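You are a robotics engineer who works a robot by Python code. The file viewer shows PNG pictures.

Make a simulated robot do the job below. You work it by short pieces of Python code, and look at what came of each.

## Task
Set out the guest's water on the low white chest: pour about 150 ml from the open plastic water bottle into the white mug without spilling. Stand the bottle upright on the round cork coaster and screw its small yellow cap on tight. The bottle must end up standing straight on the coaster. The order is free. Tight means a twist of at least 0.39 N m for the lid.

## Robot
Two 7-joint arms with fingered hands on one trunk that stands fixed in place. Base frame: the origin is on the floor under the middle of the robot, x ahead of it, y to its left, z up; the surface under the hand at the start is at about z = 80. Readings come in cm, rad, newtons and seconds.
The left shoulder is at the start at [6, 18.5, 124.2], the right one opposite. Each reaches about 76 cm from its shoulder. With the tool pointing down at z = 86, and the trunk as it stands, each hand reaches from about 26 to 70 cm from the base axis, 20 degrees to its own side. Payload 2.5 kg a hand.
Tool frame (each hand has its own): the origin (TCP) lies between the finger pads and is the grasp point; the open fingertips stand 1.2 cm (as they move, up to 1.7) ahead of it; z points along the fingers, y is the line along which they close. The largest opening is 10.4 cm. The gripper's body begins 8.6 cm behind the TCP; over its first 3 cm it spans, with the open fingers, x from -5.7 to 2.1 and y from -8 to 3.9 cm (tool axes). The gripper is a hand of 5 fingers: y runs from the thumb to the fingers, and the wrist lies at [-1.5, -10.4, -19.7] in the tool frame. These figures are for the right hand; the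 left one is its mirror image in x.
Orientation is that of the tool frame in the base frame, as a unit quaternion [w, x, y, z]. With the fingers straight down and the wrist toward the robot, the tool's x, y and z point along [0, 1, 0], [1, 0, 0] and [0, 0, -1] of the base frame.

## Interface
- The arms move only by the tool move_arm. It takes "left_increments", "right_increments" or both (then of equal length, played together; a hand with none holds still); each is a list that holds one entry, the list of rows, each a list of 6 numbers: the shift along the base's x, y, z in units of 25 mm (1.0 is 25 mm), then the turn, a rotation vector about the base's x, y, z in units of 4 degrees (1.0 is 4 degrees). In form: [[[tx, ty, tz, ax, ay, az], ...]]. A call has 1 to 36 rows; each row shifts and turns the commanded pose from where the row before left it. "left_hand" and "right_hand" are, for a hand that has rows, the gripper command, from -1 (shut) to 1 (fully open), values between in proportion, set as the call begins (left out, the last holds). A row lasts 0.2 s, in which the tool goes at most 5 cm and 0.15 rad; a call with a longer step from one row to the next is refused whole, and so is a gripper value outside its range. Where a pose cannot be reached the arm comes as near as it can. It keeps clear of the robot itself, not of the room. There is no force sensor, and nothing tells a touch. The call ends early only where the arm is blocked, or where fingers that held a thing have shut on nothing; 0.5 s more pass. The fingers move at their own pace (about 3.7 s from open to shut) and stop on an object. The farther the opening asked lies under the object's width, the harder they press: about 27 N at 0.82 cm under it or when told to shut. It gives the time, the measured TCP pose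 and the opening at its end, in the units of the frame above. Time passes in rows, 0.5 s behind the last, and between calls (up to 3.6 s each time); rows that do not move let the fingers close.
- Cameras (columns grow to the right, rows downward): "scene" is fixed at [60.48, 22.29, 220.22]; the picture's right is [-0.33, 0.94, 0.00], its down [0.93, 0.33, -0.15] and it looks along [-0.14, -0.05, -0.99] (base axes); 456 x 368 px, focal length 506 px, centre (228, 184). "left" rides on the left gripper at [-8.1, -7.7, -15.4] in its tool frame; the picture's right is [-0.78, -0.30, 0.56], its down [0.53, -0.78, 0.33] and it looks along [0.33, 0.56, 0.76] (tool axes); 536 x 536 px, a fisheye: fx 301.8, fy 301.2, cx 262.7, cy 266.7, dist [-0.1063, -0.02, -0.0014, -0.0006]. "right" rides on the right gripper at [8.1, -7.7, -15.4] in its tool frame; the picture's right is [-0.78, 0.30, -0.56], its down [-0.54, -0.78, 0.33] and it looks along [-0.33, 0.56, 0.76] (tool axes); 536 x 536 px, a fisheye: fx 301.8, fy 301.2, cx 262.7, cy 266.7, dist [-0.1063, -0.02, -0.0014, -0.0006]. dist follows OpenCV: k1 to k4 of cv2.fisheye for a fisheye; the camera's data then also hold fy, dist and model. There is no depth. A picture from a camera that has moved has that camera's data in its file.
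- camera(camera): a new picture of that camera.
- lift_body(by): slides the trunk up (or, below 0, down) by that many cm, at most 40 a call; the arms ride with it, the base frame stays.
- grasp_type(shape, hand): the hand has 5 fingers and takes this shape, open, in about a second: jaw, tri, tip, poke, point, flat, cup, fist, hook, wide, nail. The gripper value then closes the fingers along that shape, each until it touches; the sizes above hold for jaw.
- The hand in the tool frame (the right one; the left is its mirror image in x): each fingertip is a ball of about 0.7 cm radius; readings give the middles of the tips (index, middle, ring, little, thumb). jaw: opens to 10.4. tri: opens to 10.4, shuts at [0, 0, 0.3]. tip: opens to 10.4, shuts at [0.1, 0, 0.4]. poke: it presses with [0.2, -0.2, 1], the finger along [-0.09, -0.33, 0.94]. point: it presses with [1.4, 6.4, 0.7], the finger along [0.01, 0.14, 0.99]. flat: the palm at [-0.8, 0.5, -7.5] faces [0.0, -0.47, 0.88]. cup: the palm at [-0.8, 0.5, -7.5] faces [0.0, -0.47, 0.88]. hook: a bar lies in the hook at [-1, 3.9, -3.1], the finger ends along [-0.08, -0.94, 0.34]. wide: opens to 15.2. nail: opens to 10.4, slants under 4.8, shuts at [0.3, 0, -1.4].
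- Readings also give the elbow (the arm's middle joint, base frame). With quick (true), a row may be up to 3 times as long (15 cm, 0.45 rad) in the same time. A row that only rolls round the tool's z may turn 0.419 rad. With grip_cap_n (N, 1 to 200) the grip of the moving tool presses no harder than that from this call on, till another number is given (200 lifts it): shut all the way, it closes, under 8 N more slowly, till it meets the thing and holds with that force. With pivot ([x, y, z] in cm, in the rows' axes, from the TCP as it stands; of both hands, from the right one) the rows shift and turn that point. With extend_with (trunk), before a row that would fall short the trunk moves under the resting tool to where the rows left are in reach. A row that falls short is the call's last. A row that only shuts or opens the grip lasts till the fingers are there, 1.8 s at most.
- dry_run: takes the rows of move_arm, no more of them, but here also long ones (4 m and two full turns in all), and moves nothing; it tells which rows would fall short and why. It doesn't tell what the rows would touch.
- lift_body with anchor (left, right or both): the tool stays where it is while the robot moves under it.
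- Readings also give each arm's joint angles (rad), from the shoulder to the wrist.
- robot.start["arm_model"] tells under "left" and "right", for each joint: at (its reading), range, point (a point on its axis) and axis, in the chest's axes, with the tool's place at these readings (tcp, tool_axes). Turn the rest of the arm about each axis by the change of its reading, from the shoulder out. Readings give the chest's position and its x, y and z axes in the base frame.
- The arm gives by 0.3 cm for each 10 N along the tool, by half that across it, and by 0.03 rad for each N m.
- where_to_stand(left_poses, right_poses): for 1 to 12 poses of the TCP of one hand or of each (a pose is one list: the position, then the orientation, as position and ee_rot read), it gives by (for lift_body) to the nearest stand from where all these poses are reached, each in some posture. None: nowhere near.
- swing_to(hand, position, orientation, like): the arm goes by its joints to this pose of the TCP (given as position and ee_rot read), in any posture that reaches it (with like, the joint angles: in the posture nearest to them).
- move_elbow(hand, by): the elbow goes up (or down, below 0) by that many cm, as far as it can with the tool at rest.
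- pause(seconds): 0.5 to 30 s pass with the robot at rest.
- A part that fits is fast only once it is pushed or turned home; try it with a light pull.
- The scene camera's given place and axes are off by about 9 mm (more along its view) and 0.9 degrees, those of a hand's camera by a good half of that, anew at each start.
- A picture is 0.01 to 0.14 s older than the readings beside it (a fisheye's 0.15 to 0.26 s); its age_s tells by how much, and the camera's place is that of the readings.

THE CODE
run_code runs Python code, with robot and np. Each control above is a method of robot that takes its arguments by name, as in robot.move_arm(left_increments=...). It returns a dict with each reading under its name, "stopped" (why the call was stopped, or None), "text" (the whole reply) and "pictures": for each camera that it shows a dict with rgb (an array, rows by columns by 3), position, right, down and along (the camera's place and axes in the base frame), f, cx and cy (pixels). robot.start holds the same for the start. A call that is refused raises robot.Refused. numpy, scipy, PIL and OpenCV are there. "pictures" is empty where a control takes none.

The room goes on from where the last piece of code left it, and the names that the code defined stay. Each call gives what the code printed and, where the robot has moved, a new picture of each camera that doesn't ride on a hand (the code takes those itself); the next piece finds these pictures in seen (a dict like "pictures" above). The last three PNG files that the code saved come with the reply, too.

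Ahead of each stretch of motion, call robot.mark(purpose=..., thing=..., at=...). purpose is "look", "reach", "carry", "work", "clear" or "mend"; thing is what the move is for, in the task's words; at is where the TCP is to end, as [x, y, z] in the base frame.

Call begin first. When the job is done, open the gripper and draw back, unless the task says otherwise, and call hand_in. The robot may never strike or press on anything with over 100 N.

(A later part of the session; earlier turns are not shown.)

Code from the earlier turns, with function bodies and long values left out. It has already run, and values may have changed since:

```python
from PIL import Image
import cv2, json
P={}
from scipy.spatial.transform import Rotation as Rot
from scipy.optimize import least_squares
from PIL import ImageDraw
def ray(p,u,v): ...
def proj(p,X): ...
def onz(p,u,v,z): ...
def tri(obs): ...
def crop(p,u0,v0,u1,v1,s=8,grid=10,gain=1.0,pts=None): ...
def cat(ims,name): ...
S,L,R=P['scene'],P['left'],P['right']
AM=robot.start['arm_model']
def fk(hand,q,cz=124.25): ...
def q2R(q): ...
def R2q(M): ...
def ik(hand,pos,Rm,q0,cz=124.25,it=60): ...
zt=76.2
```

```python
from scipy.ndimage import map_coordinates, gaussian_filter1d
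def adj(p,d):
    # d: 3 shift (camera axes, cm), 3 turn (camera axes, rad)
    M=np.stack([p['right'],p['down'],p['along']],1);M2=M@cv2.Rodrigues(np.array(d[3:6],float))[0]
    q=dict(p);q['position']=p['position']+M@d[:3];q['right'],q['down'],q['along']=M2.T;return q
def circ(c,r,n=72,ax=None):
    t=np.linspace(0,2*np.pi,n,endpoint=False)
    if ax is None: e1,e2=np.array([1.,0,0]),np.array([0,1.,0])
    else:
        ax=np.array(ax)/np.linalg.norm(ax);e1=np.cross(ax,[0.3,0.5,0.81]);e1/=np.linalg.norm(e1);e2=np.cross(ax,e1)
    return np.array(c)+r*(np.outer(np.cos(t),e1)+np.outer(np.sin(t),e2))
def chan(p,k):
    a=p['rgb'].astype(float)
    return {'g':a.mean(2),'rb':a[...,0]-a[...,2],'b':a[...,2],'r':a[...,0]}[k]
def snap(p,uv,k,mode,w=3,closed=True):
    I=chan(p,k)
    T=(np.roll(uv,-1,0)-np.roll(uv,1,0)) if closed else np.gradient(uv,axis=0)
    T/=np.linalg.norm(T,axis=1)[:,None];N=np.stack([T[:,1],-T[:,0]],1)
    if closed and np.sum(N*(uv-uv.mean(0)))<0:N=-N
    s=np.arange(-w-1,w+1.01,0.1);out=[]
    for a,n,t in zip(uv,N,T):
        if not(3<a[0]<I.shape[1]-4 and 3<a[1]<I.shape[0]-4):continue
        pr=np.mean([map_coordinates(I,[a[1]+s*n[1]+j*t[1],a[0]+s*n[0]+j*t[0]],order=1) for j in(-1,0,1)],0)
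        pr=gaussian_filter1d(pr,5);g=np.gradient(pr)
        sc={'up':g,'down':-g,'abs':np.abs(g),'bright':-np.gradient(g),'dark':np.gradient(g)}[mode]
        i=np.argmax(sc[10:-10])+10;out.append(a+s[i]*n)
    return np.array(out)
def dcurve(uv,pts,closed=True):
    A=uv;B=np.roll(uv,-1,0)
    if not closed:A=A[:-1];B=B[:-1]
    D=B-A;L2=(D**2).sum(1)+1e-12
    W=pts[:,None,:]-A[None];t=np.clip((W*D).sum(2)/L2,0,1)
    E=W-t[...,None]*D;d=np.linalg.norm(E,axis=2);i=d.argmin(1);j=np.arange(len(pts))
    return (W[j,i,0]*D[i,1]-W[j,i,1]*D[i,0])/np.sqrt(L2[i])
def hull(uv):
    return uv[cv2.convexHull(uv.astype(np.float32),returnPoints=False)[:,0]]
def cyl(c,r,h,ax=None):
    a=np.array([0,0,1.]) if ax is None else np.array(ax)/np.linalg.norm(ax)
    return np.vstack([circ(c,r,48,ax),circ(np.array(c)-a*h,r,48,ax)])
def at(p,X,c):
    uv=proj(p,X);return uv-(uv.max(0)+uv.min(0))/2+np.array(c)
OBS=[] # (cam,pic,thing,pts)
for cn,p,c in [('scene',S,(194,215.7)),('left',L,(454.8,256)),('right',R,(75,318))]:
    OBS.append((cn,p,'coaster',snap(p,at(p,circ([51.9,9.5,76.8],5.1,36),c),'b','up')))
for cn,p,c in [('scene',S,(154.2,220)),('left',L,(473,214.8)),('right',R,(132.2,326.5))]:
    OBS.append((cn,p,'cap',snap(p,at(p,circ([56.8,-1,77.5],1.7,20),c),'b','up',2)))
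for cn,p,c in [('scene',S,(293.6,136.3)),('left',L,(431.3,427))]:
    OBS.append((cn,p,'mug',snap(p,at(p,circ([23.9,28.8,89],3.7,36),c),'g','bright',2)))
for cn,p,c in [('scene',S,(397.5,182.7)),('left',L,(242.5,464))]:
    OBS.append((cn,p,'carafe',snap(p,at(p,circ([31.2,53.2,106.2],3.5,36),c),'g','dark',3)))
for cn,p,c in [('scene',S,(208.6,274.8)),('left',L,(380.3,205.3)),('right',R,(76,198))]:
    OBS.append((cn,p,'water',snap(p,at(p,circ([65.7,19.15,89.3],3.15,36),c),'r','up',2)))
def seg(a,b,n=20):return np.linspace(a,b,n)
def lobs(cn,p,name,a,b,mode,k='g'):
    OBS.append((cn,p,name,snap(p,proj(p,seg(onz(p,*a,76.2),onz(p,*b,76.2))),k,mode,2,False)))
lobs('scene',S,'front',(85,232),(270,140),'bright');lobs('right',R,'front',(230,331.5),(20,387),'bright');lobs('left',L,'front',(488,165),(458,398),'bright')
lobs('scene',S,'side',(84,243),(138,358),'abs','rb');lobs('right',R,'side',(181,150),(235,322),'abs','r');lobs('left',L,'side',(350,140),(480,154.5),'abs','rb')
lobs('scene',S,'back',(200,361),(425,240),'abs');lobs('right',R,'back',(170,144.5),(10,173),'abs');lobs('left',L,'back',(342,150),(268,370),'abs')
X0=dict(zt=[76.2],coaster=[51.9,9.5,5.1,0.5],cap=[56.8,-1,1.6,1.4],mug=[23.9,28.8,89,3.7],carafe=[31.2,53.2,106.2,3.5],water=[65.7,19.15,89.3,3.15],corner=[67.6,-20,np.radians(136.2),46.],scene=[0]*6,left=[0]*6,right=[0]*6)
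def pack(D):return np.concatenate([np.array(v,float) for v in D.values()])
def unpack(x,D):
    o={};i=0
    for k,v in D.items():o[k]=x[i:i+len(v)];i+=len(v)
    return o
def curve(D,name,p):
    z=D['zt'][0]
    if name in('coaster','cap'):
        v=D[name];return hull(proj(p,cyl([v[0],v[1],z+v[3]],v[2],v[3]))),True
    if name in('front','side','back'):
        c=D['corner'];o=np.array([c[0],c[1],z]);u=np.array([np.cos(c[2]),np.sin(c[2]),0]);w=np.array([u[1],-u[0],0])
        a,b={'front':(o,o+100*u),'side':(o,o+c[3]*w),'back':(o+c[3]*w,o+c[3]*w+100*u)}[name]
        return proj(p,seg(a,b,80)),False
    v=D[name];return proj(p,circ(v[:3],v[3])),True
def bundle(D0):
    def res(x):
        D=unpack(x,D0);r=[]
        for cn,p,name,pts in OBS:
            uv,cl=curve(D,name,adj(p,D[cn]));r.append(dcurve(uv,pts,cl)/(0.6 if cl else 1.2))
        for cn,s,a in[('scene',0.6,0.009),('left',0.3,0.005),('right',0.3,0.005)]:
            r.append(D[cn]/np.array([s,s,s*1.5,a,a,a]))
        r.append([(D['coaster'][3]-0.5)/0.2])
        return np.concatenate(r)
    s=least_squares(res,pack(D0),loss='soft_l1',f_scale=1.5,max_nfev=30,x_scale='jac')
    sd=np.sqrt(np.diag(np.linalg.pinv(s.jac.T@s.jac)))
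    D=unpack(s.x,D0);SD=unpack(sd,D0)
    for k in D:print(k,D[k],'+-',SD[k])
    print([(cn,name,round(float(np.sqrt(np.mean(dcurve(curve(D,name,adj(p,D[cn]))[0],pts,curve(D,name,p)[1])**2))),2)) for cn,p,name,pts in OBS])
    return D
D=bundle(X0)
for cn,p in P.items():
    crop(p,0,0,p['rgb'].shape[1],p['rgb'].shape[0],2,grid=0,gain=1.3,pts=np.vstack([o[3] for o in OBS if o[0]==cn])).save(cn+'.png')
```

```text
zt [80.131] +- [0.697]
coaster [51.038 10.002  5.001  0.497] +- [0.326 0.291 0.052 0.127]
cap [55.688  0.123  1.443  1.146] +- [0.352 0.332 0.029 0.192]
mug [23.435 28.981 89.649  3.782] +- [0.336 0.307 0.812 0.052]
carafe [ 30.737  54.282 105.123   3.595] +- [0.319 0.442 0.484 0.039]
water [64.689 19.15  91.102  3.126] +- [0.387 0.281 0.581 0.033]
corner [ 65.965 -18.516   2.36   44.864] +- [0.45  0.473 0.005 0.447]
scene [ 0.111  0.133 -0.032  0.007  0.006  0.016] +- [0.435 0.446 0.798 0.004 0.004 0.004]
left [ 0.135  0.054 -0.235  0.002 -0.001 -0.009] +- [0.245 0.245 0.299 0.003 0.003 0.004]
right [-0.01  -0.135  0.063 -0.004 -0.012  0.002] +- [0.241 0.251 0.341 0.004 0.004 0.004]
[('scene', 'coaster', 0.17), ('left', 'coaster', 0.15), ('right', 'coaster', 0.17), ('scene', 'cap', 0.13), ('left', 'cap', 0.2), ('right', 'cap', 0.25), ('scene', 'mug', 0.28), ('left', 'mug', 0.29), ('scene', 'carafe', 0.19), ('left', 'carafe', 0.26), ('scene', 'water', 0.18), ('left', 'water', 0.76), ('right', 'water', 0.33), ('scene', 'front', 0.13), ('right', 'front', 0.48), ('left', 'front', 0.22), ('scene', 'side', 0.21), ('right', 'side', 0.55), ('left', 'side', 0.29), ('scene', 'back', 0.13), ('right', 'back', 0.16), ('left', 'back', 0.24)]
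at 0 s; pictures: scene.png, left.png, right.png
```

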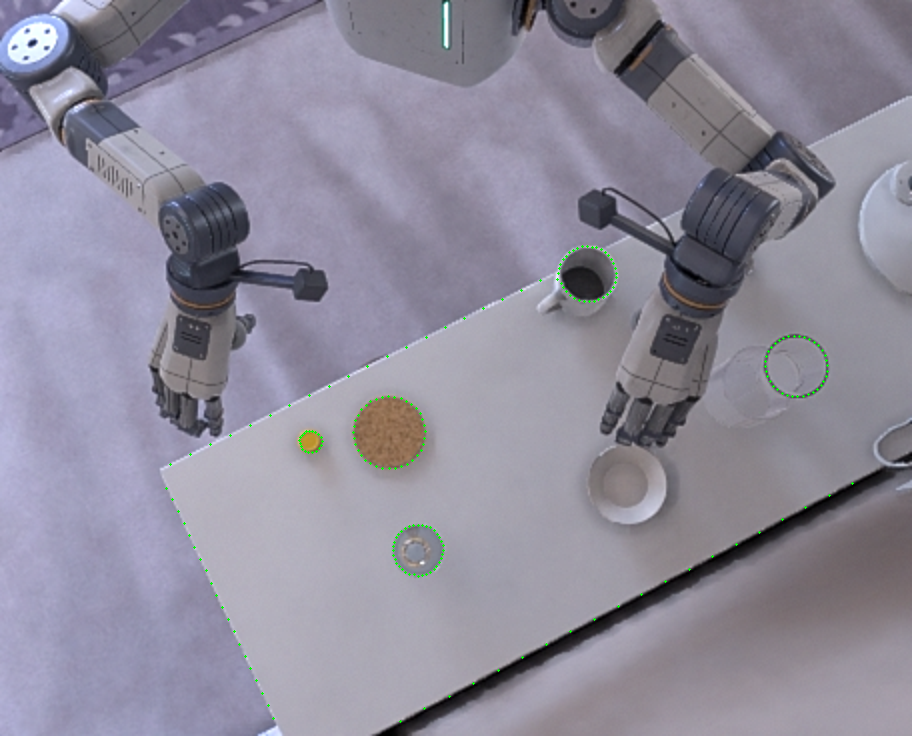

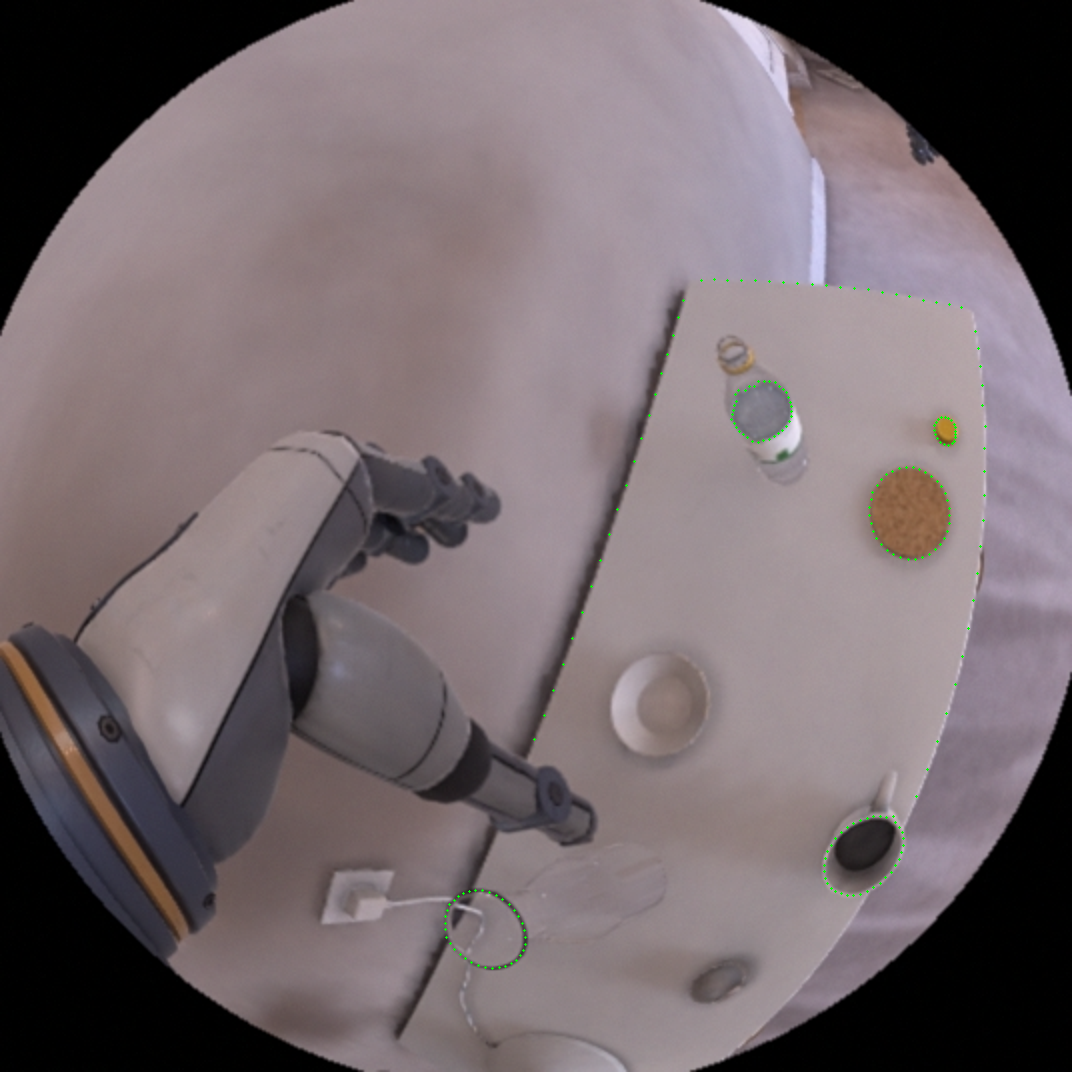

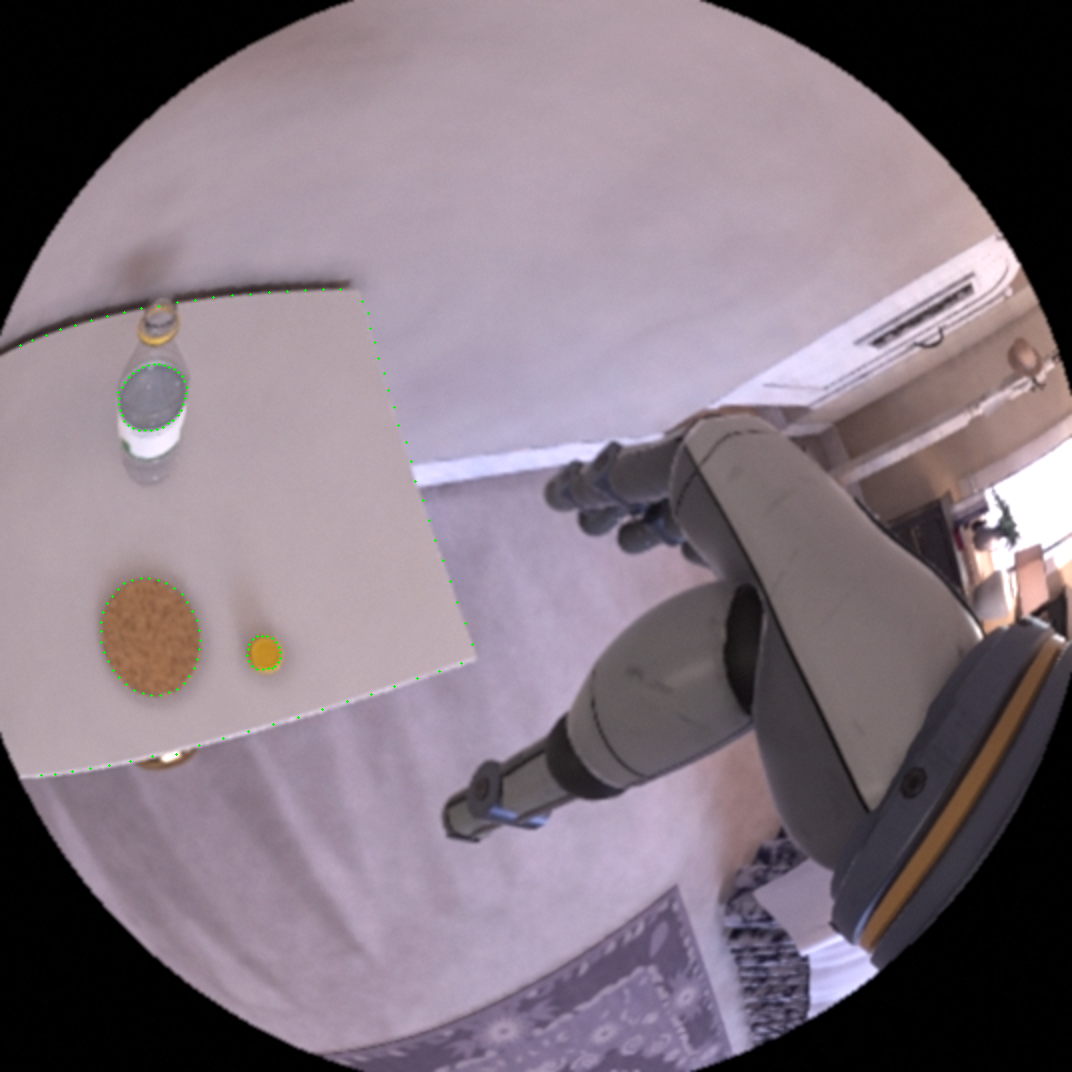

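```python
Sa,La,Ra=adj(S,D['scene']),adj(L,D['left']),adj(R,D['right'])
print('mouth',tri([(Sa,207.3,275.5),(La,365.3,173.8),(Ra,79.5,155.8)]))
print('ring',tri([(Sa,207.3,275.5),(La,367.6,178.6),(Ra,78.7,162)]))
print('bowl',tri([(Sa,313,241.7),(La,329.8,351.7)]))
B=np.array([64.65,19.15])
pr=[(80.3,2.9),(86,3.25),(91.1,3.2),(94.5,3.25),(98.8,1.55),(100.6,1.25)]
ims=[]
for p,box,s in[(La,(345,155,420,255),9),(Ra,(40,140,115,255),8)]:
    ims.append(crop(p,*box,s,gain=1.4,pts=np.vstack([proj(p,circ([*B,z],r,40)) for z,r in pr])))
cat(ims,'a.png')
m=D['mug'];ims=[]
for p,box,s in[(La,(395,375,470,460),9),(Sa,(260,110,320,170),12)]:
    ims.append(crop(p,*box,s,gain=1.6,pts=np.vstack([proj(p,circ([m[0],m[1],z],r,40)) for z,r in[(m[2],m[3]),(80.8,3.4)]])))
cat(ims,'b.png')
```

```text
mouth (array([ 64.641,  19.196, 101.298]), [0.01, 0.02, 0.03])
ring (array([64.679, 19.197, 99.921]), [0.05, 0.05, 0.04])
bowl (array([47.74 , 43.008, 82.205]), [0.04, 0.04])
at 0 s; pictures: a.png, b.png
```

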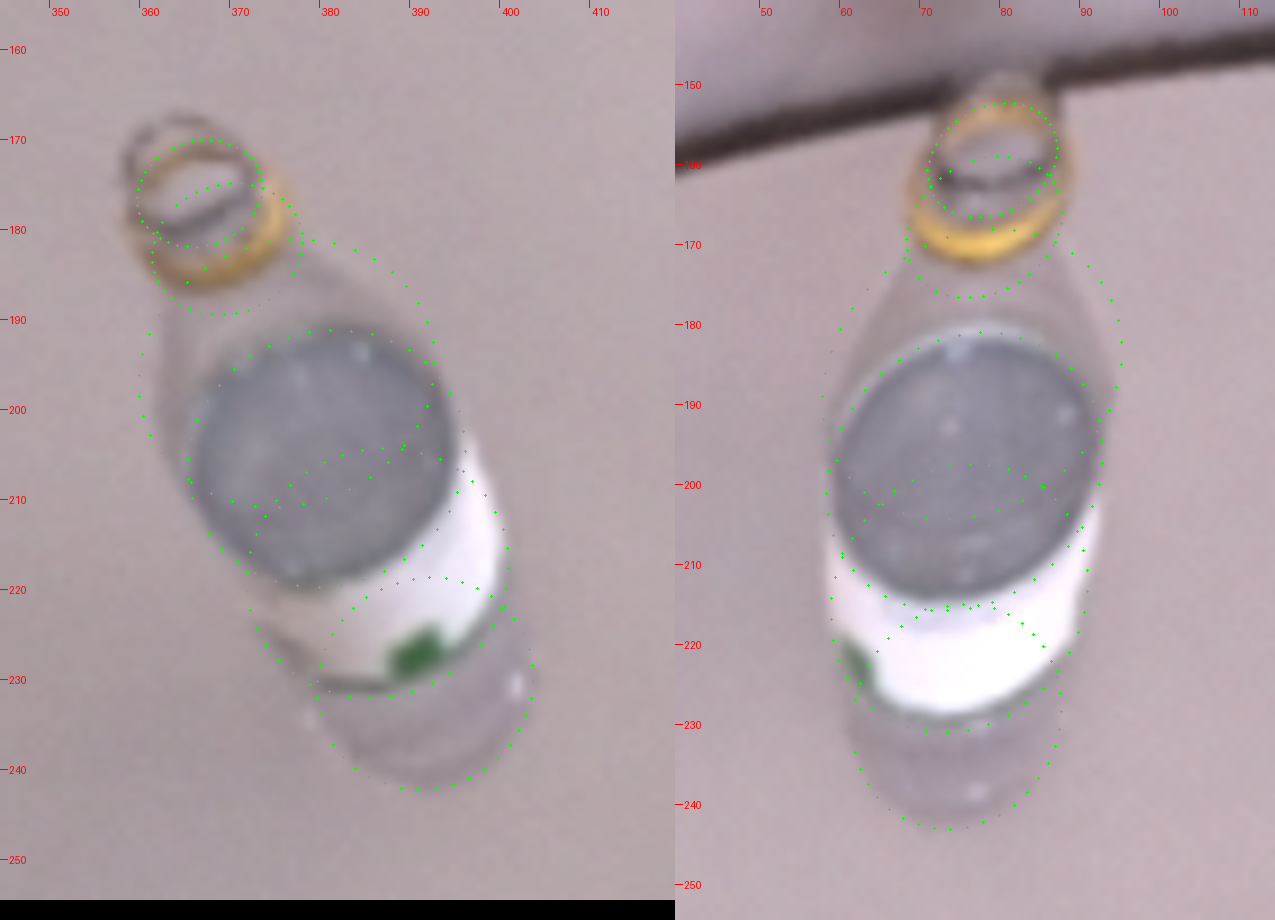

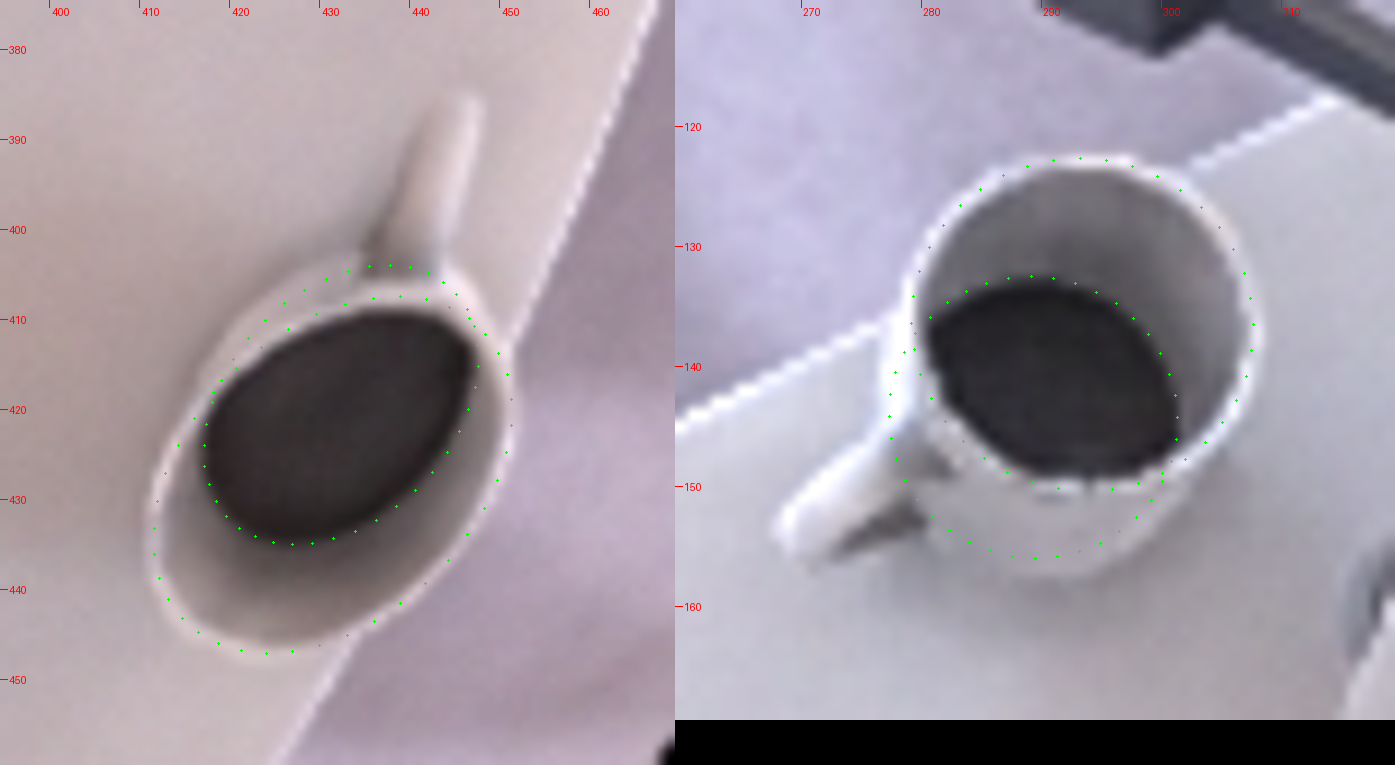

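```python
def Rz(a):return Rot.from_euler('z',a,degrees=True).as_matrix()
DOWN=np.array([[0,1.,0],[1,0,0],[0,0,-1]]).T
def Rdown(yaw):return Rz(yaw)@DOWN
def Rside(yaw):return Rz(yaw)@np.array([[0,0,-1.],[0,1,0],[1,0,0]]).T
def uv2(a):return np.array([np.cos(np.radians(a)),np.sin(np.radians(a)),0])
def Rpour(th,psi,phi):
    return Rot.from_rotvec(uv2(psi+90)*np.radians(th)).as_matrix()@Rside(psi+90-phi)
def mj(t):t=np.clip(t,0,1);return t**3*(10-15*t+6*t*t)
def sm(t):t=np.clip(t,0,1);return t*t*(3-2*t)
def slerp(A,Bm,s):return Rot.from_rotvec(s*Rot.from_matrix(Bm@A.T).as_rotvec()).as_matrix()@A
def bez(Pn,s):
    Pn=[np.array(p,float) for p in Pn]
    while len(Pn)>1:Pn=[a+(b-a)*s for a,b in zip(Pn[:-1],Pn[1:])]
    return Pn[0]
HS=np.array([[0.6,5.9,.3,1],[-1.1,5.9,.4,1],[-2.8,6,0,1],[-4.3,5.7,-1.9,1.2],[0,-6,.2,1],[0,-4.7,-4,1.5],[0,-3,-8,2.5],[0.3,5.5,-4,2],[-3.7,5.5,-4,2],[0,3.5,-8,2.5],[-3.4,3.5,-8,2.5],[-1.5,-1,-10.5,4.3],[-1.5,-5,-12.5,4.3],[-1.5,-7.2,-15.3,4.3],[-1.5,-10.4,-19.7,5.2],[8.1,-7.7,-15.9,2.5],[4,-7.5,-15.5,2]])
OB=dict(mug=(23.4,29,4,89.7),handle=(29,25.2,1.8,89),carafe=(30.7,54.3,4.9,105.2),bowl=(47.7,43,5.6,84),lamp=(3,72,10,110),bottle=(64.67,19.2,3.3,101.3))
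def dist_ob(X,r,skip=()):
    o={}
    for k,(x,y,rr,zz) in OB.items():
        if k in skip:continue
        dh=np.hypot(X[:,0]-x,X[:,1]-y)-rr;dv=X[:,2]-zz
        o[k]=float((np.where((dh<0)&(dv<0),np.maximum(dh,dv),np.hypot(np.maximum(dh,0),np.maximum(dv,0)))-r).min())
    o['top']=float((X[:,2]-80.1-r).min());return o
def spheres(hand,pos,M,q=None,cz=None):
    h=HS.copy()
    if hand=='left':h[:,0]*=-1
    X=pos+h[:,:3]@M.T;r=h[:,3]
    if q is not None:
        pts=fk(hand,q,cz)[2];X=np.vstack([X,seg(pts[3],pts[5],7),seg(pts[1],pts[3],6)]);r=np.r_[r,[6,5,4.5,4.3,4.3,4.3,4.3],[5]*6]
    return X,r
def sim(hand,poses,q,cz,skip=(),verbose=False):
    mn={};worst=0;mg=9;rg=np.array(AM[hand]['range']);Q=[]
    for p,M in poses:
        q,e=ik(hand,p,M,q,cz);worst=max(worst,e);mg=min(mg,np.minimum(q-rg[:,0],rg[:,1]-q).min());Q.append(q)
        for k,v in dist_ob(*spheres(hand,p,M,q,cz),skip).items():mn[k]=round(min(mn.get(k,99),v),1)
        if verbose:print(p,q,fk(hand,q,cz)[2][3])
    return q,round(worst,3),round(mg,2),mn
GH=9.0;GD=1.2;HB=21.2
def pourpose(th,psi,phi,lip,mouth_t=None):
    M=Rpour(th,psi,phi);mt=np.array([-(HB-GH),0,-GD]) if mouth_t is None else mouth_t
    t=np.radians(th);dn=uv2(psi)*np.cos(t)-np.array([0,0,np.sin(t)])
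    return np.array(lip)-1.1*dn-M@mt,M
cz=120.25
p0=np.array([41.05,33.7,119.5]);Mg=Rside(-40);pg=np.array([64.67,19.2,80.1+GH])+GD*Mg[:,2];ppre=pg-8.5*Mg[:,2]
T1=[(bez([p0,[48,31,112],ppre-6*Mg[:,2]+[0,0,3],ppre],sm(t)),slerp(DOWN,Mg,sm(t*1.1))) for t in np.linspace(0,1,19)[1:]]
q=np.array(robot.start['left_joint angles'])
out=sim('left',T1,q,cz,verbose=True);print(out);qg=sim('left',[(pg,Mg)],out[0],cz)[0]
for psi in(-150,-165,-180,-200):
  for phi in(55,70,90):
    lip=np.array([23.4,29,91.7])-1.2*uv2(psi)
    pe,Me=pourpose(60,psi,phi,lip+[0,0,5])
    ph0=psi+90+40
    T2=[(bez([pg,pg+[0,0,12],pe+[4,0,9],pe],t),Rpour(60*sm((t-.15)/.85),psi,ph0+(phi-ph0)*sm((t-.1)/.9))) for t in np.linspace(0,1,20)]
    T2+=[pourpose(th,psi,phi,lip+[0,0,5*np.clip((78-th)/18,0,1)]) for th in range(60,92,4)]
    o=sim('left',T2,qg,cz,skip=['bottle']);print(psi,phi,o,fk('left',o[0],cz)[2][3])
```

```text
[ 41.236  33.628 119.296] [ 1.186  1.144 -0.273  1.844  1.287 -1.94   0.407] [ 17.533  42.85  117.655]
[ 41.763  33.42  118.686] [ 1.106  1.138 -0.204  1.855  1.278 -1.906  0.434] [ 17.326  42.835 116.755]
[ 42.586  33.091 117.641] [ 0.978  1.131 -0.104  1.874  1.269 -1.841  0.478] [ 16.805  42.832 115.362]
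[ 43.656  32.651 116.127] [ 0.804  1.117  0.02   1.902  1.256 -1.744  0.532] [ 15.881  42.782 113.511]
[ 44.923  32.113 114.129] [ 0.604  1.079  0.156  1.935  1.228 -1.623  0.59 ] [ 14.709  42.439 111.098]
[ 46.336  31.488 111.677] [ 0.421  0.988  0.273  1.965  1.169 -1.502  0.635] [ 13.641  41.334 107.885]
[ 47.845  30.789 108.849] [ 0.281  0.856  0.348  1.98   1.092 -1.373  0.659] [ 12.566  39.326 104.255]
[ 49.398  30.031 105.773] [ 0.179  0.706  0.38   1.968  1.022 -1.224  0.66 ] [ 11.397  36.575 100.838]
[ 50.947  29.23  102.612] [ 0.111  0.555  0.385  1.923  0.979 -1.059  0.634] [10.341 33.361 98.046]
[52.447 28.405 99.545] [ 0.073  0.418  0.376  1.842  0.982 -0.889  0.576] [ 9.643 30.119 96.076]
[53.859 27.578 96.739] [ 0.061  0.307  0.36   1.734  1.048 -0.723  0.483] [ 9.416 27.328 94.891]
[55.148 26.771 94.331] [ 0.067  0.228  0.338  1.61   1.187 -0.577  0.343] [ 9.64  25.242 94.289]
[56.285 26.01  92.405] [ 0.091  0.166  0.323  1.484  1.397 -0.475  0.14 ] [10.302 23.576 94.012]
[57.25  25.324 90.984] [ 0.133  0.092  0.351  1.369  1.603 -0.451 -0.092] [11.411 21.671 93.919]
[58.026 24.739 90.033] [ 0.18   0.024  0.406  1.277  1.723 -0.474 -0.261] [12.628 19.928 94.045]
[58.598 24.287 89.467] [ 0.215 -0.014  0.444  1.216  1.777 -0.495 -0.355] [13.527 18.97  94.254]
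[58.954 23.995 89.184] [ 0.233 -0.025  0.455  1.186  1.791 -0.501 -0.39 ] [13.985 18.702 94.387]
[59.078 23.892 89.1  ] [ 0.239 -0.028  0.458  1.177  1.794 -0.503 -0.4  ] [14.131 18.629 94.432]
(array([ 0.239, -0.028,  0.458,  1.177,  1.794, -0.503, -0.4  ]), np.float64(0.0), np.float64(0.07), {'mug': -2.5, 'handle': -3.4, 'carafe': 7.7, 'bowl': 3.9, 'lamp': 15.8, 'bottle': 4.8, 'top': 2.3})
-150 55 (array([-0.052,  0.714,  0.591,  1.293,  1.879, -1.712, -1.473]), np.float64(0.0), np.float64(0.17), {'mug': 0.2, 'handle': 0.8, 'carafe': -9.6, 'bowl': 6.4, 'lamp': 15.3, 'top': 2.3}) [  6.634  37.006 100.506]
-150 70 (array([-0.093,  0.794,  0.532,  1.481,  1.737, -1.641, -1.314]), np.float64(0.0), np.float64(0.13), {'mug': 0.3, 'handle': 0.8, 'carafe': -7.4, 'bowl': 6.1, 'lamp': 16.7, 'top': 2.3}) [  6.034  38.453 101.959]
-150 90 (array([-0.028,  0.878,  0.394,  1.664,  1.486, -1.668, -1.082]), np.float64(0.0), np.float64(0.04), {'mug': 0.4, 'handle': 0.8, 'carafe': -1.6, 'bowl': 5.9, 'lamp': 16.5, 'top': 2.3}) [  7.382  39.753 103.545]
-165 55 (array([ 0.191,  0.719,  0.382,  1.15 ,  1.825, -1.885, -1.552]), np.float64(0.0), np.float64(0.02), {'mug': 0.1, 'handle': 0.7, 'carafe': -6.3, 'bowl': 4.4, 'lamp': 19.6, 'top': 2.3}) [ 11.591  36.837 101.14 ]
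-165 70 (array([ 0.07 ,  1.04 ,  0.053,  1.374,  2.02 , -1.542, -1.495]), np.float64(0.007), np.float64(0.02), {'mug': 0.3, 'handle': 0.8, 'carafe': -3.2, 'bowl': 4.4, 'lamp': 14.8, 'top': 2.3}) [  8.935  41.826 106.835]
-165 90 (array([ 1.519,  1.447, -1.855,  1.603,  2.241, -1.08 , -1.424]), np.float64(0.083), np.float64(0.02), {'mug': 0.4, 'handle': 0.8, 'carafe': 3.5, 'bowl': 4.5, 'lamp': 14.5, 'top': 2.3}) [ 11.197  45.051 119.422]
-180 55 (array([ 0.976,  1.177, -1.453,  1.043,  2.815, -1.565, -2.046]), np.float64(0.098), np.float64(0.02), {'mug': 0.1, 'handle': 0.7, 'carafe': -1.2, 'bowl': 2.6, 'lamp': 16.5, 'top': 2.3}) [ 16.229  42.667 113.618]
-180 70 (array([ 1.369,  1.271, -1.848,  1.304,  2.687, -1.321, -1.929]), np.float64(0.137), np.float64(0.02), {'mug': 0.3, 'handle': 0.8, 'carafe': 1.8, 'bowl': 3.0, 'lamp': 16.3, 'top': 2.3}) [ 15.506  43.72  117.754]
-180 90 (array([ 1.946,  1.231, -2.411,  1.578,  2.443, -1.066, -1.66 ]), np.float64(0.132), np.float64(0.02), {'mug': 0.4, 'handle': 0.8, 'carafe': 6.8, 'bowl': 3.5, 'lamp': 18.8, 'top': 2.3}) [ 16.079  43.508 122.631]
-200 55 (array([ 1.231,  0.976, -1.791,  0.985,  2.809, -1.71 , -2.147]), np.float64(0.363), np.float64(0.02), {'mug': 0.1, 'handle': 0.7, 'carafe': 4.9, 'bowl': 1.1, 'lamp': 21.6, 'top': 2.3}) [ 21.643  39.762 114.261]
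-200 70 (array([ 1.566,  1.05 , -2.128,  1.281,  2.73 , -1.427, -2.078]), np.float64(0.231), np.float64(0.02), {'mug': 0.3, 'handle': 0.8, 'carafe': 7.6, 'bowl': 1.8, 'lamp': 21.3, 'top': 2.3}) [ 20.895  41.073 119.127]
-200 90 (array([ 1.966,  1.013, -2.495,  1.602,  2.536, -1.103, -1.867]), np.float64(0.232), np.float64(0.02), {'mug': 0.5, 'handle': 0.8, 'carafe': 9.1, 'bowl': 2.5, 'lamp': 23.8, 'top': 2.3}) [ 20.739  40.769 124.669]
at 0 s; pictures: none, as the robot has not moved
```

```python
CMD={'left':(np.array([41.06,33.69,123.5]),DOWN.copy()),'right':(np.array([52.85,-5.2,115.45]),DOWN.copy())}
def rows(hand,poses,start=None):
    p,M=start or CMD[hand];out=[]
    for p2,M2 in poses:
        out.append([float(x) for x in np.r_[(np.array(p2)-p)/2.5,np.degrees(Rot.from_matrix(M2@M.T).as_rotvec())/4]]);p,M=np.array(p2),M2
    return [out]
T=[(p+[0,0,4],M) for p,M in T1]+[(pg+[0,0,4],Mg)]
r=robot.dry_run(left_increments=rows('left',T));print(r)
for psi,phi in[(-165,90),(-180,70),(-180,90),(-200,60)]:
    lip=np.array([23.4,29,91.7])-1.2*uv2(psi)
    pe,Me=pourpose(60,psi,phi,lip+[0,0,5]);ph0=psi+90+40
    T2=[(bez([pg,pg+[0,0,12],pe+[4,0,9],pe],t),Rpour(60*sm((t-.15)/.85),psi,ph0+(phi-ph0)*sm((t-.1)/.9))) for t in np.linspace(0,1,10)[1:]]
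    T2+=[pourpose(th,psi,phi,lip+[0,0,5*np.clip((78-th)/18,0,1)]) for th in range(66,92,6)]
    r=robot.dry_run(left_increments=rows('left',T+[(p+[0,0,4],M) for p,M in T2]));print(psi,phi,r['text'])
```

```text
{'stopped': None, 'text': 'every row is in reach\nleft fingertips at the last pose, as now bent (base frame): [[69.6, 22.7, 93.7], [69.7, 22.7, 92.0], [69.5, 23.0, 90.3], [67.8, 24.0, 88.8], [62.0, 13.8, 93.1]]', 'every row is in reach': '', 'left fingertips at the last pose, as now bent (base frame)': [[69.6, 22.7, 93.7], [69.7, 22.7, 92.0], [69.5, 23.0, 90.3], [67.8, 24.0, 88.8], [62.0, 13.8, 93.1]], 'pictures': {}}
-165 90 left hand would fall short: row 24, 25, 26, 27, 28 (row 24: the arm is stretched; short by 1.3 cm and 0.122 rad; another posture of the arm reaches the last pose; with extend_with the robot looks for a place from which the rows are in reach)
left fingertips at the last pose, as now bent (base frame): [[37.3, 26.7, 95.3], [38.9, 27.1, 95.2], [40.6, 27.4, 95.6], [42.0, 28.1, 97.5], [34.8, 38.2, 95.4]]
-180 70 left hand would fall short: row 24, 25, 26, 27, 28, 29, 30, 31, 32 (row 24: the arm is stretched; short by 1.4 cm and 0.122 rad; another posture of the arm reaches the last pose; with extend_with the robot looks for a place from which the rows are in reach)
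left fingertips at the last pose, as now bent (base frame): [[36.2, 23.0, 97.4], [37.9, 22.9, 97.3], [39.6, 23.0, 97.7], [41.1, 23.9, 99.4], [36.8, 34.1, 93.5]]
-180 90 left hand would fall short: row 24, 25, 26, 27, 28, 29, 30, 31, 32, 33 (row 24: the arm is stretched; short by 3.6 cm and 0.367 rad; another posture of the arm reaches the last pose; with extend_with the robot looks for a place from which the rows are in reach)
left fingertips at the last pose, as now bent (base frame): [[36.2, 23.2, 95.3], [37.9, 23.1, 95.2], [39.6, 23.0, 95.6], [41.1, 23.3, 97.5], [36.8, 34.9, 95.4]]
-200 60 left hand would fall short: row 24, 25, 26, 27, 28, 29, 30, 31, 32, 33 (row 24: the arm is stretched; short by 2.3 cm and 0.244 rad; another posture of the arm reaches the last pose; with extend_with the robot looks for a place from which the rows are in reach)
left fingertips at the last pose, as now bent (base frame): [[33.5, 19.2, 98.4], [35.0, 18.5, 98.4], [36.7, 18.0, 98.8], [38.5, 18.6, 100.3], [37.5, 28.6, 92.6]]
at 0 s; pictures: scene
```

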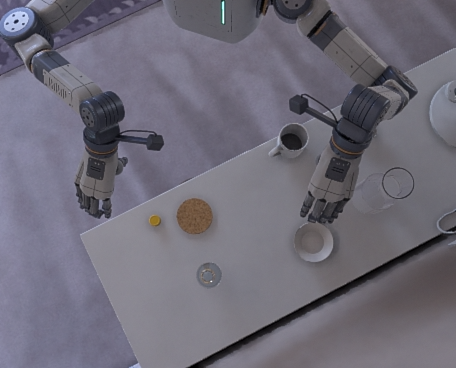

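```python
def swivel_solve(hand,pos,M,sw,cz,q0):
    # sw: 0 = elbow down, 90 = outward, 180 = up
    sgn=1 if hand=='left' else -1
    Sh=np.array([6,18.5*sgn,cz]);W=pos+M@np.array([1.5*sgn,-10.44,-19.73]);d=np.linalg.norm(W-Sh)
    if d>52.9 or d<21:return None
    u=(W-Sh)/d;a=(27.07**2-26.08**2+d*d)/(2*d);rr=np.sqrt(27.07**2-a*a)
    dn=np.array([0,0,-1.]);dn-=u*(dn@u);dn/=np.linalg.norm(dn);ou=np.cross(u,dn)*sgn
    E=Sh+a*u+rr*(np.cos(np.radians(sw))*dn+np.sin(np.radians(sw))*ou)
    rg=np.array(AM[hand]['range']);q=np.array(q0,float)
    for _ in range(60):
        p,Mm,pts,ax=fk(hand,q,cz)
        e=np.r_[(pos-p)/30,Rot.from_matrix(M@Mm.T).as_rotvec(),(E-pts[3])/20]
        if np.linalg.norm(e)<5e-3:return q
        JE=np.cross(ax,pts[3]-pts).T/20;JE[:,3:]=0
        J=np.vstack([np.cross(ax,p-pts).T/30,ax.T,JE])
        dq=np.linalg.solve(J.T@J+1e-3*np.eye(7),J.T@e);dq*=min(1,0.4/np.abs(dq).max())
        q=np.clip(q+dq,rg[:,0],rg[:,1])
    return None
qL0=np.array(robot.start['left_joint angles']);qR0=np.array(robot.start['right_joint angles'])
for cz in(104,112,120):
    print('cz',cz)
    for yaw in range(-120,131,20):
        print(yaw,[sw for sw in range(0,181,20) if swivel_solve('left',np.array([51,10,102]),Rdown(yaw),sw,cz,qL0) is not None])
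def RsideR(yaw):return Rz(yaw)@np.array([[0,0,1.],[0,-1,0],[1,0,0]]).T
def RpourR(th,psi,phi):return Rot.from_rotvec(uv2(psi+90)*np.radians(th)).as_matrix()@RsideR(psi-90+phi)
def pourR(th,psi,phi,lip,mt=None):
    M=RpourR(th,psi,phi);mt=np.array([HB-GH,0,-GD]) if mt is None else mt
    t=np.radians(th);dn=uv2(psi)*np.cos(t)-np.array([0,0,np.sin(t)])
    return np.array(lip)-1.1*dn-M@mt,M
for cz in (104,118):
 for psi in(150,165,180):
  for phi in(35,60,85):
    p,M=pourR(86,psi,phi,np.array([23.4,29,91.7])-1.2*uv2(psi))
    print(cz,psi,phi,'wrist',p+M@[-1.5,-10.4,-19.7],'cam',p+M@[8.1,-7.7,-15.4],[sw for sw in range(0,181,20) if swivel_solve('right',p,M,sw,cz,qR0) is not None],swivel_solve('right',p,M,60,cz,qR0))
```

```text
cz 104
-120 []
-100 [40, 60, 80, 100, 120]
-80 [40, 60, 80, 100, 120]
-60 [20, 40, 60, 80, 100, 120]
-40 [40, 60, 80, 100, 120, 140]
-20 [40, 60, 80, 100, 120, 140]
0 [60, 80, 100, 120, 140]
20 [80, 100, 120, 140]
40 [100, 120, 140, 160]
60 [120, 140, 160]
80 [140, 160]
100 []
120 []
cz 112
-120 [60, 80, 100, 120]
-100 [40, 60, 80, 100, 120]
-80 [20, 40, 60, 80, 100, 120]
-60 [20, 40, 60, 80, 100, 120]
-40 [20, 40, 60, 80, 100, 120]
-20 [20, 40, 60, 80, 100, 120, 140]
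0 [40, 60, 80, 100, 120, 140]
20 [60, 80, 100, 120, 140]
40 [100, 120, 140]
60 [100, 120, 140, 160]
80 [120, 140, 160]
100 [140]
120 []
cz 120
-120 [40, 60, 80, 100, 120]
-100 [20, 40, 60, 80, 100, 120]
-80 [20, 40, 60, 80, 100, 120]
-60 [0, 20, 40, 60, 80, 100, 120]
-40 [0, 20, 40, 60, 80, 100, 120]
-20 [0, 20, 40, 60, 80, 100, 120]
0 [0, 20, 40, 60, 80, 100, 120, 140]
20 [0, 40, 60, 80, 100, 120, 140]
40 [80, 100, 120, 140]
60 [100, 120, 140]
80 [100, 120, 140]
100 [120, 140]
120 [140]
104 150 35 wrist [25.908  3.165 93.929] cam [20.134 12.354 94.344] [] None
104 150 60 wrist [ 27.867   5.34  102.637] cam [ 21.674  14.098 100.938] [20, 40, 60, 80, 100, 120] [ 1.119  0.077 -1.253  1.985 -2.64   1.055 -2.334]
104 150 85 wrist [ 31.414  10.548 109.322] cam [ 24.408  18.132 105.953] [40, 60, 80, 100, 120, 140, 160] [ 1.302 -0.142 -1.133  1.651 -2.189  1.401 -2.551]
104 165 35 wrist [32.509  4.695 93.929] cam [24.554 12.076 94.344] [] None
104 165 60 wrist [ 33.838   7.302 102.637] cam [ 25.59   14.159 100.938] [60, 80, 100, 120] [ 1.166  0.021 -1.217  1.703 -2.211  0.792 -2.805]
104 165 85 wrist [ 35.916  13.251 109.322] cam [ 27.186  18.763 105.953] [60, 80, 100, 120] [ 1.355 -0.236 -1.124  1.348 -1.966  1.259 -2.965]
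104 180 35 wrist [38.489  7.88  93.929] cam [28.895 12.952 94.344] [100, 120] None
104 180 60 wrist [ 39.098  10.743 102.637] cam [ 29.356  15.232 100.938] [140, 160] None
104 180 85 wrist [ 39.566  17.027 109.322] cam [ 29.707  20.092 105.953] [] None
118 150 35 wrist [25.908  3.165 93.929] cam [20.134 12.354 94.344] [] None
118 150 60 wrist [ 27.867   5.34  102.637] cam [ 21.674  14.098 100.938] [20] None
118 150 85 wrist [ 31.414  10.548 109.322] cam [ 24.408  18.132 105.953] [40, 60, 80, 100, 120, 140] [ 1.045 -0.053 -1.383  1.616 -2.419  1.117 -2.559]
118 165 35 wrist [32.509  4.695 93.929] cam [24.554 12.076 94.344] [] None
118 165 60 wrist [ 33.838   7.302 102.637] cam [ 25.59   14.159 100.938] [60, 80] [ 0.938  0.061 -1.425  1.537 -2.346  0.465 -2.915]
118 165 85 wrist [ 35.916  13.251 109.322] cam [ 27.186  18.763 105.953] [80, 100, 120] None
118 180 35 wrist [38.489  7.88  93.929] cam [28.895 12.952 94.344] [80, 100, 120] None
118 180 60 wrist [ 39.098  10.743 102.637] cam [ 29.356  15.232 100.938] [120, 140] None
118 180 85 wrist [ 39.566  17.027 109.322] cam [ 29.707  20.092 105.953] [] None
at 0 s; pictures: none, as the robot has not moved
```

```python
def margin(hand,q):
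    rg=np.array(AM[hand]['range']);return float(np.minimum(q-rg[:,0],rg[:,1]-q).min())
def scan(hand,p,M,cz,seeds,skip=('bottle',)):
    o=[]
    for sw in range(0,181,20):
        for s in seeds:
            q=swivel_solve(hand,p,M,sw,cz,s)
            if q is not None:
                d=dist_ob(*spheres(hand,p,M,q,cz),skip);d.pop('top');k=min(d,key=d.get)
                o.append(f"{sw}:m{margin(hand,q):.2f},{k[:3]}{d[k]:.0f}");break
    return ' '.join(o)
sL=[[.5,.5,-.3,1.2,1.5,-.6,0],[.5,.5,-.3,1.2,0.5,.4,1],[.3,.9,0,1.5,1.6,-1.6,-1.3]]
print('LEFT')
for cz in(112,120,128):
    for yaw in(-20,-40):
        M=Rside(yaw);print(cz,'grasp',yaw,scan('left',np.array([64.67,19.2,89.1])+GD*M[:,2],M,cz,sL))
        print(cz,'coast',yaw,scan('left',np.array([51,10,89.6])+GD*M[:,2],M,cz,sL))
    for psi,phi in[(-135,115),(-150,105),(-165,95),(-180,85)]:
        p,M=pourpose(86,psi,phi,np.array([23.4,29,91.7])-1.2*uv2(psi));print(cz,psi,phi,scan('left',p,M,cz,sL[2:]))
print('RIGHT')
sR=[[1,.1,-1.2,1.5,-2.4,1,-2.3],[1,.1,-1.2,1.5,-2.4,-.4,-2.3]]
for cz in(102,112):
    for yaw in(50,65,80):
        M=RsideR(yaw);print(cz,'grasp',yaw,scan('right',np.array([64.67,19.2,89.1])+GD*M[:,2],M,cz,sR))
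        print(cz,'coast',yaw,scan('right',np.array([51,10,89.6])+GD*M[:,2],M,cz,sR))
    for psi,phi in[(135,60),(135,80),(150,60),(150,80)]:
        p,M=pourR(86,psi,phi,np.array([23.4,29,91.7])-1.2*uv2(psi));print(cz,psi,phi,scan('right',p,M,cz,sR[:1]))
```

```text
LEFT
112 grasp -20 0:m0.37,han2 20:m0.57,mug-2 40:m0.75,mug-5 60:m0.59,mug-2 80:m0.40,han1 100:m0.20,han3
112 coast -20 0:m0.14,mug9 20:m0.05,mug4 40:m0.71,mug-2 60:m0.48,mug-3 80:m0.29,han1 100:m0.10,han4
112 grasp -40 0:m0.45,han-2 20:m0.29,mug-4 40:m0.84,mug-5 60:m0.88,mug-2 80:m0.77,mug1 100:m0.63,han3 120:m0.41,han5 140:m0.03,han6
112 coast -40 0:m0.42,han4 20:m0.24,mug2 40:m0.62,mug-1 60:m0.62,mug-3 80:m0.59,mug-1 100:m0.46,han0 120:m0.19,han2
112 -135 115 60:m0.15,car5 80:m0.42,car5 100:m0.69,car5
112 -150 105 60:m0.24,car4 80:m0.51,car5 100:m0.76,car6
112 -165 95 40:m0.00,car4 60:m0.27,car4 80:m0.52,car4 100:m0.11,car6
112 -180 85 60:m0.23,car4 80:m0.46,car4 100:m0.47,car5
120 grasp -20 0:m0.37,han3 20:m0.51,han2 40:m0.63,han2 60:m0.72,han2 80:m0.62,han3 100:m0.36,han5 120:m0.10,han7
120 coast -20 0:m0.41,mug9 20:m0.61,mug5 40:m0.75,mug2 60:m0.55,mug2 80:m0.37,mug4 100:m0.17,han6
120 grasp -40 0:m0.30,han-0 20:m0.59,han-1 40:m0.72,han-0 60:m0.81,han1 80:m0.81,han2 100:m0.81,han4 120:m0.49,han5 140:m0.13,han6
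120 coast -40 0:m0.42,han4 20:m0.65,mug3 40:m0.85,mug0 60:m0.94,mug-0 80:m0.79,han1 100:m0.60,han2 120:m0.22,han3
120 -135 115 40:m0.04,car5 60:m0.29,car5 80:m0.55,car5 100:m0.67,car5
120 -150 105 40:m0.10,car6 60:m0.36,car6 80:m0.63,car6 100:m0.81,car6
120 -165 95 40:m0.12,car5 60:m0.37,car5 80:m0.62,car5 100:m0.76,han6
120 -180 85 40:m0.07,han5 60:m0.31,car5 80:m0.54,car5 100:m0.57,han5 120:m0.10,han5
128 grasp -20 
128 coast -20 0:m0.36,mug10 20:m0.50,mug8 40:m0.60,mug7 60:m0.64,mug7 80:m0.50,han8 100:m0.21,han9
128 grasp -40 
128 coast -40 0:m0.40,han4 20:m0.58,han4 40:m0.72,mug4 60:m0.82,han3 80:m0.86,han3 100:m0.63,han3 120:m0.27,han4
128 -135 115 20:m0.06,car5 40:m0.23,car5 60:m0.45,car5 80:m0.70,car5 100:m0.88,car5 120:m0.06,car5
128 -150 105 20:m0.08,car6 40:m0.28,car6 60:m0.51,car6 80:m0.76,car6 100:m0.94,car6 120:m0.19,car6
128 -165 95 20:m0.05,han6 40:m0.26,han6 60:m0.49,han6 80:m0.73,han6 100:m0.84,han6 120:m0.34,han6
128 -180 85 40:m0.19,han5 60:m0.40,han5 80:m0.61,han5 100:m0.64,han5 120:m0.29,han5
RIGHT
102 grasp 50 60:m0.01,han14 80:m0.11,han14 100:m0.09,han14 120:m0.04,han14
102 coast 50 100:m0.23,han16 120:m0.35,han16 140:m0.14,han16
102 grasp 65 60:m0.06,bow18 80:m0.26,bow18 100:m0.24,bow18 120:m0.18,bow18 140:m0.09,bow18
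102 coast 65 100:m0.27,han18 120:m0.32,han18 140:m0.08,han18
102 grasp 80 60:m0.24,bow18 80:m0.26,bow18 100:m0.25,bow18 120:m0.21,bow18 140:m0.07,bow18
102 coast 80 0:m0.29,han18 20:m0.26,han18 80:m0.08,han18 100:m0.46,han18 120:m0.32,han18 140:m0.04,han18
102 135 60 60:m0.00,han6 80:m0.12,han6 100:m0.19,han6 120:m0.23,han6 140:m0.21,han6 160:m0.13,han6
102 135 80 40:m0.14,han6 60:m0.28,han6 80:m0.38,han6 100:m0.42,han6 120:m0.41,han6 140:m0.33,han6 160:m0.21,han6 180:m0.05,han6
102 150 60 20:m0.09,han5 40:m0.20,han5 60:m0.27,han5 80:m0.30,han5 100:m0.26,han5 120:m0.14,han5
102 150 80 40:m0.15,han6 60:m0.29,han6 80:m0.38,han6 100:m0.41,han6 120:m0.38,han6 140:m0.30,han6 160:m0.16,han6
112 grasp 50 
112 coast 50 60:m0.00,han16 80:m0.19,han16 100:m0.40,han16 120:m0.20,han16
112 grasp 65 
112 coast 65 60:m0.04,han18 80:m0.25,han18 100:m0.47,han18 120:m0.22,han18
112 grasp 80 
112 coast 80 0:m0.26,han18 20:m0.53,han18 60:m0.32,han18 80:m0.54,han18 100:m0.59,han18 120:m0.26,han18
112 135 60 
112 135 80 40:m0.06,han6 60:m0.23,han6 80:m0.36,han6 100:m0.39,han6 120:m0.31,han6 140:m0.18,han6 160:m0.02,han6
112 150 60 20:m0.02,han5 40:m0.04,han5 60:m0.02,han5
112 150 80 20:m0.03,han6 40:m0.27,han6 60:m0.37,han6 80:m0.41,han6 100:m0.39,han6 120:m0.31,han6 140:m0.18,han6
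at 0 s; pictures: none, as the robot has not moved
```

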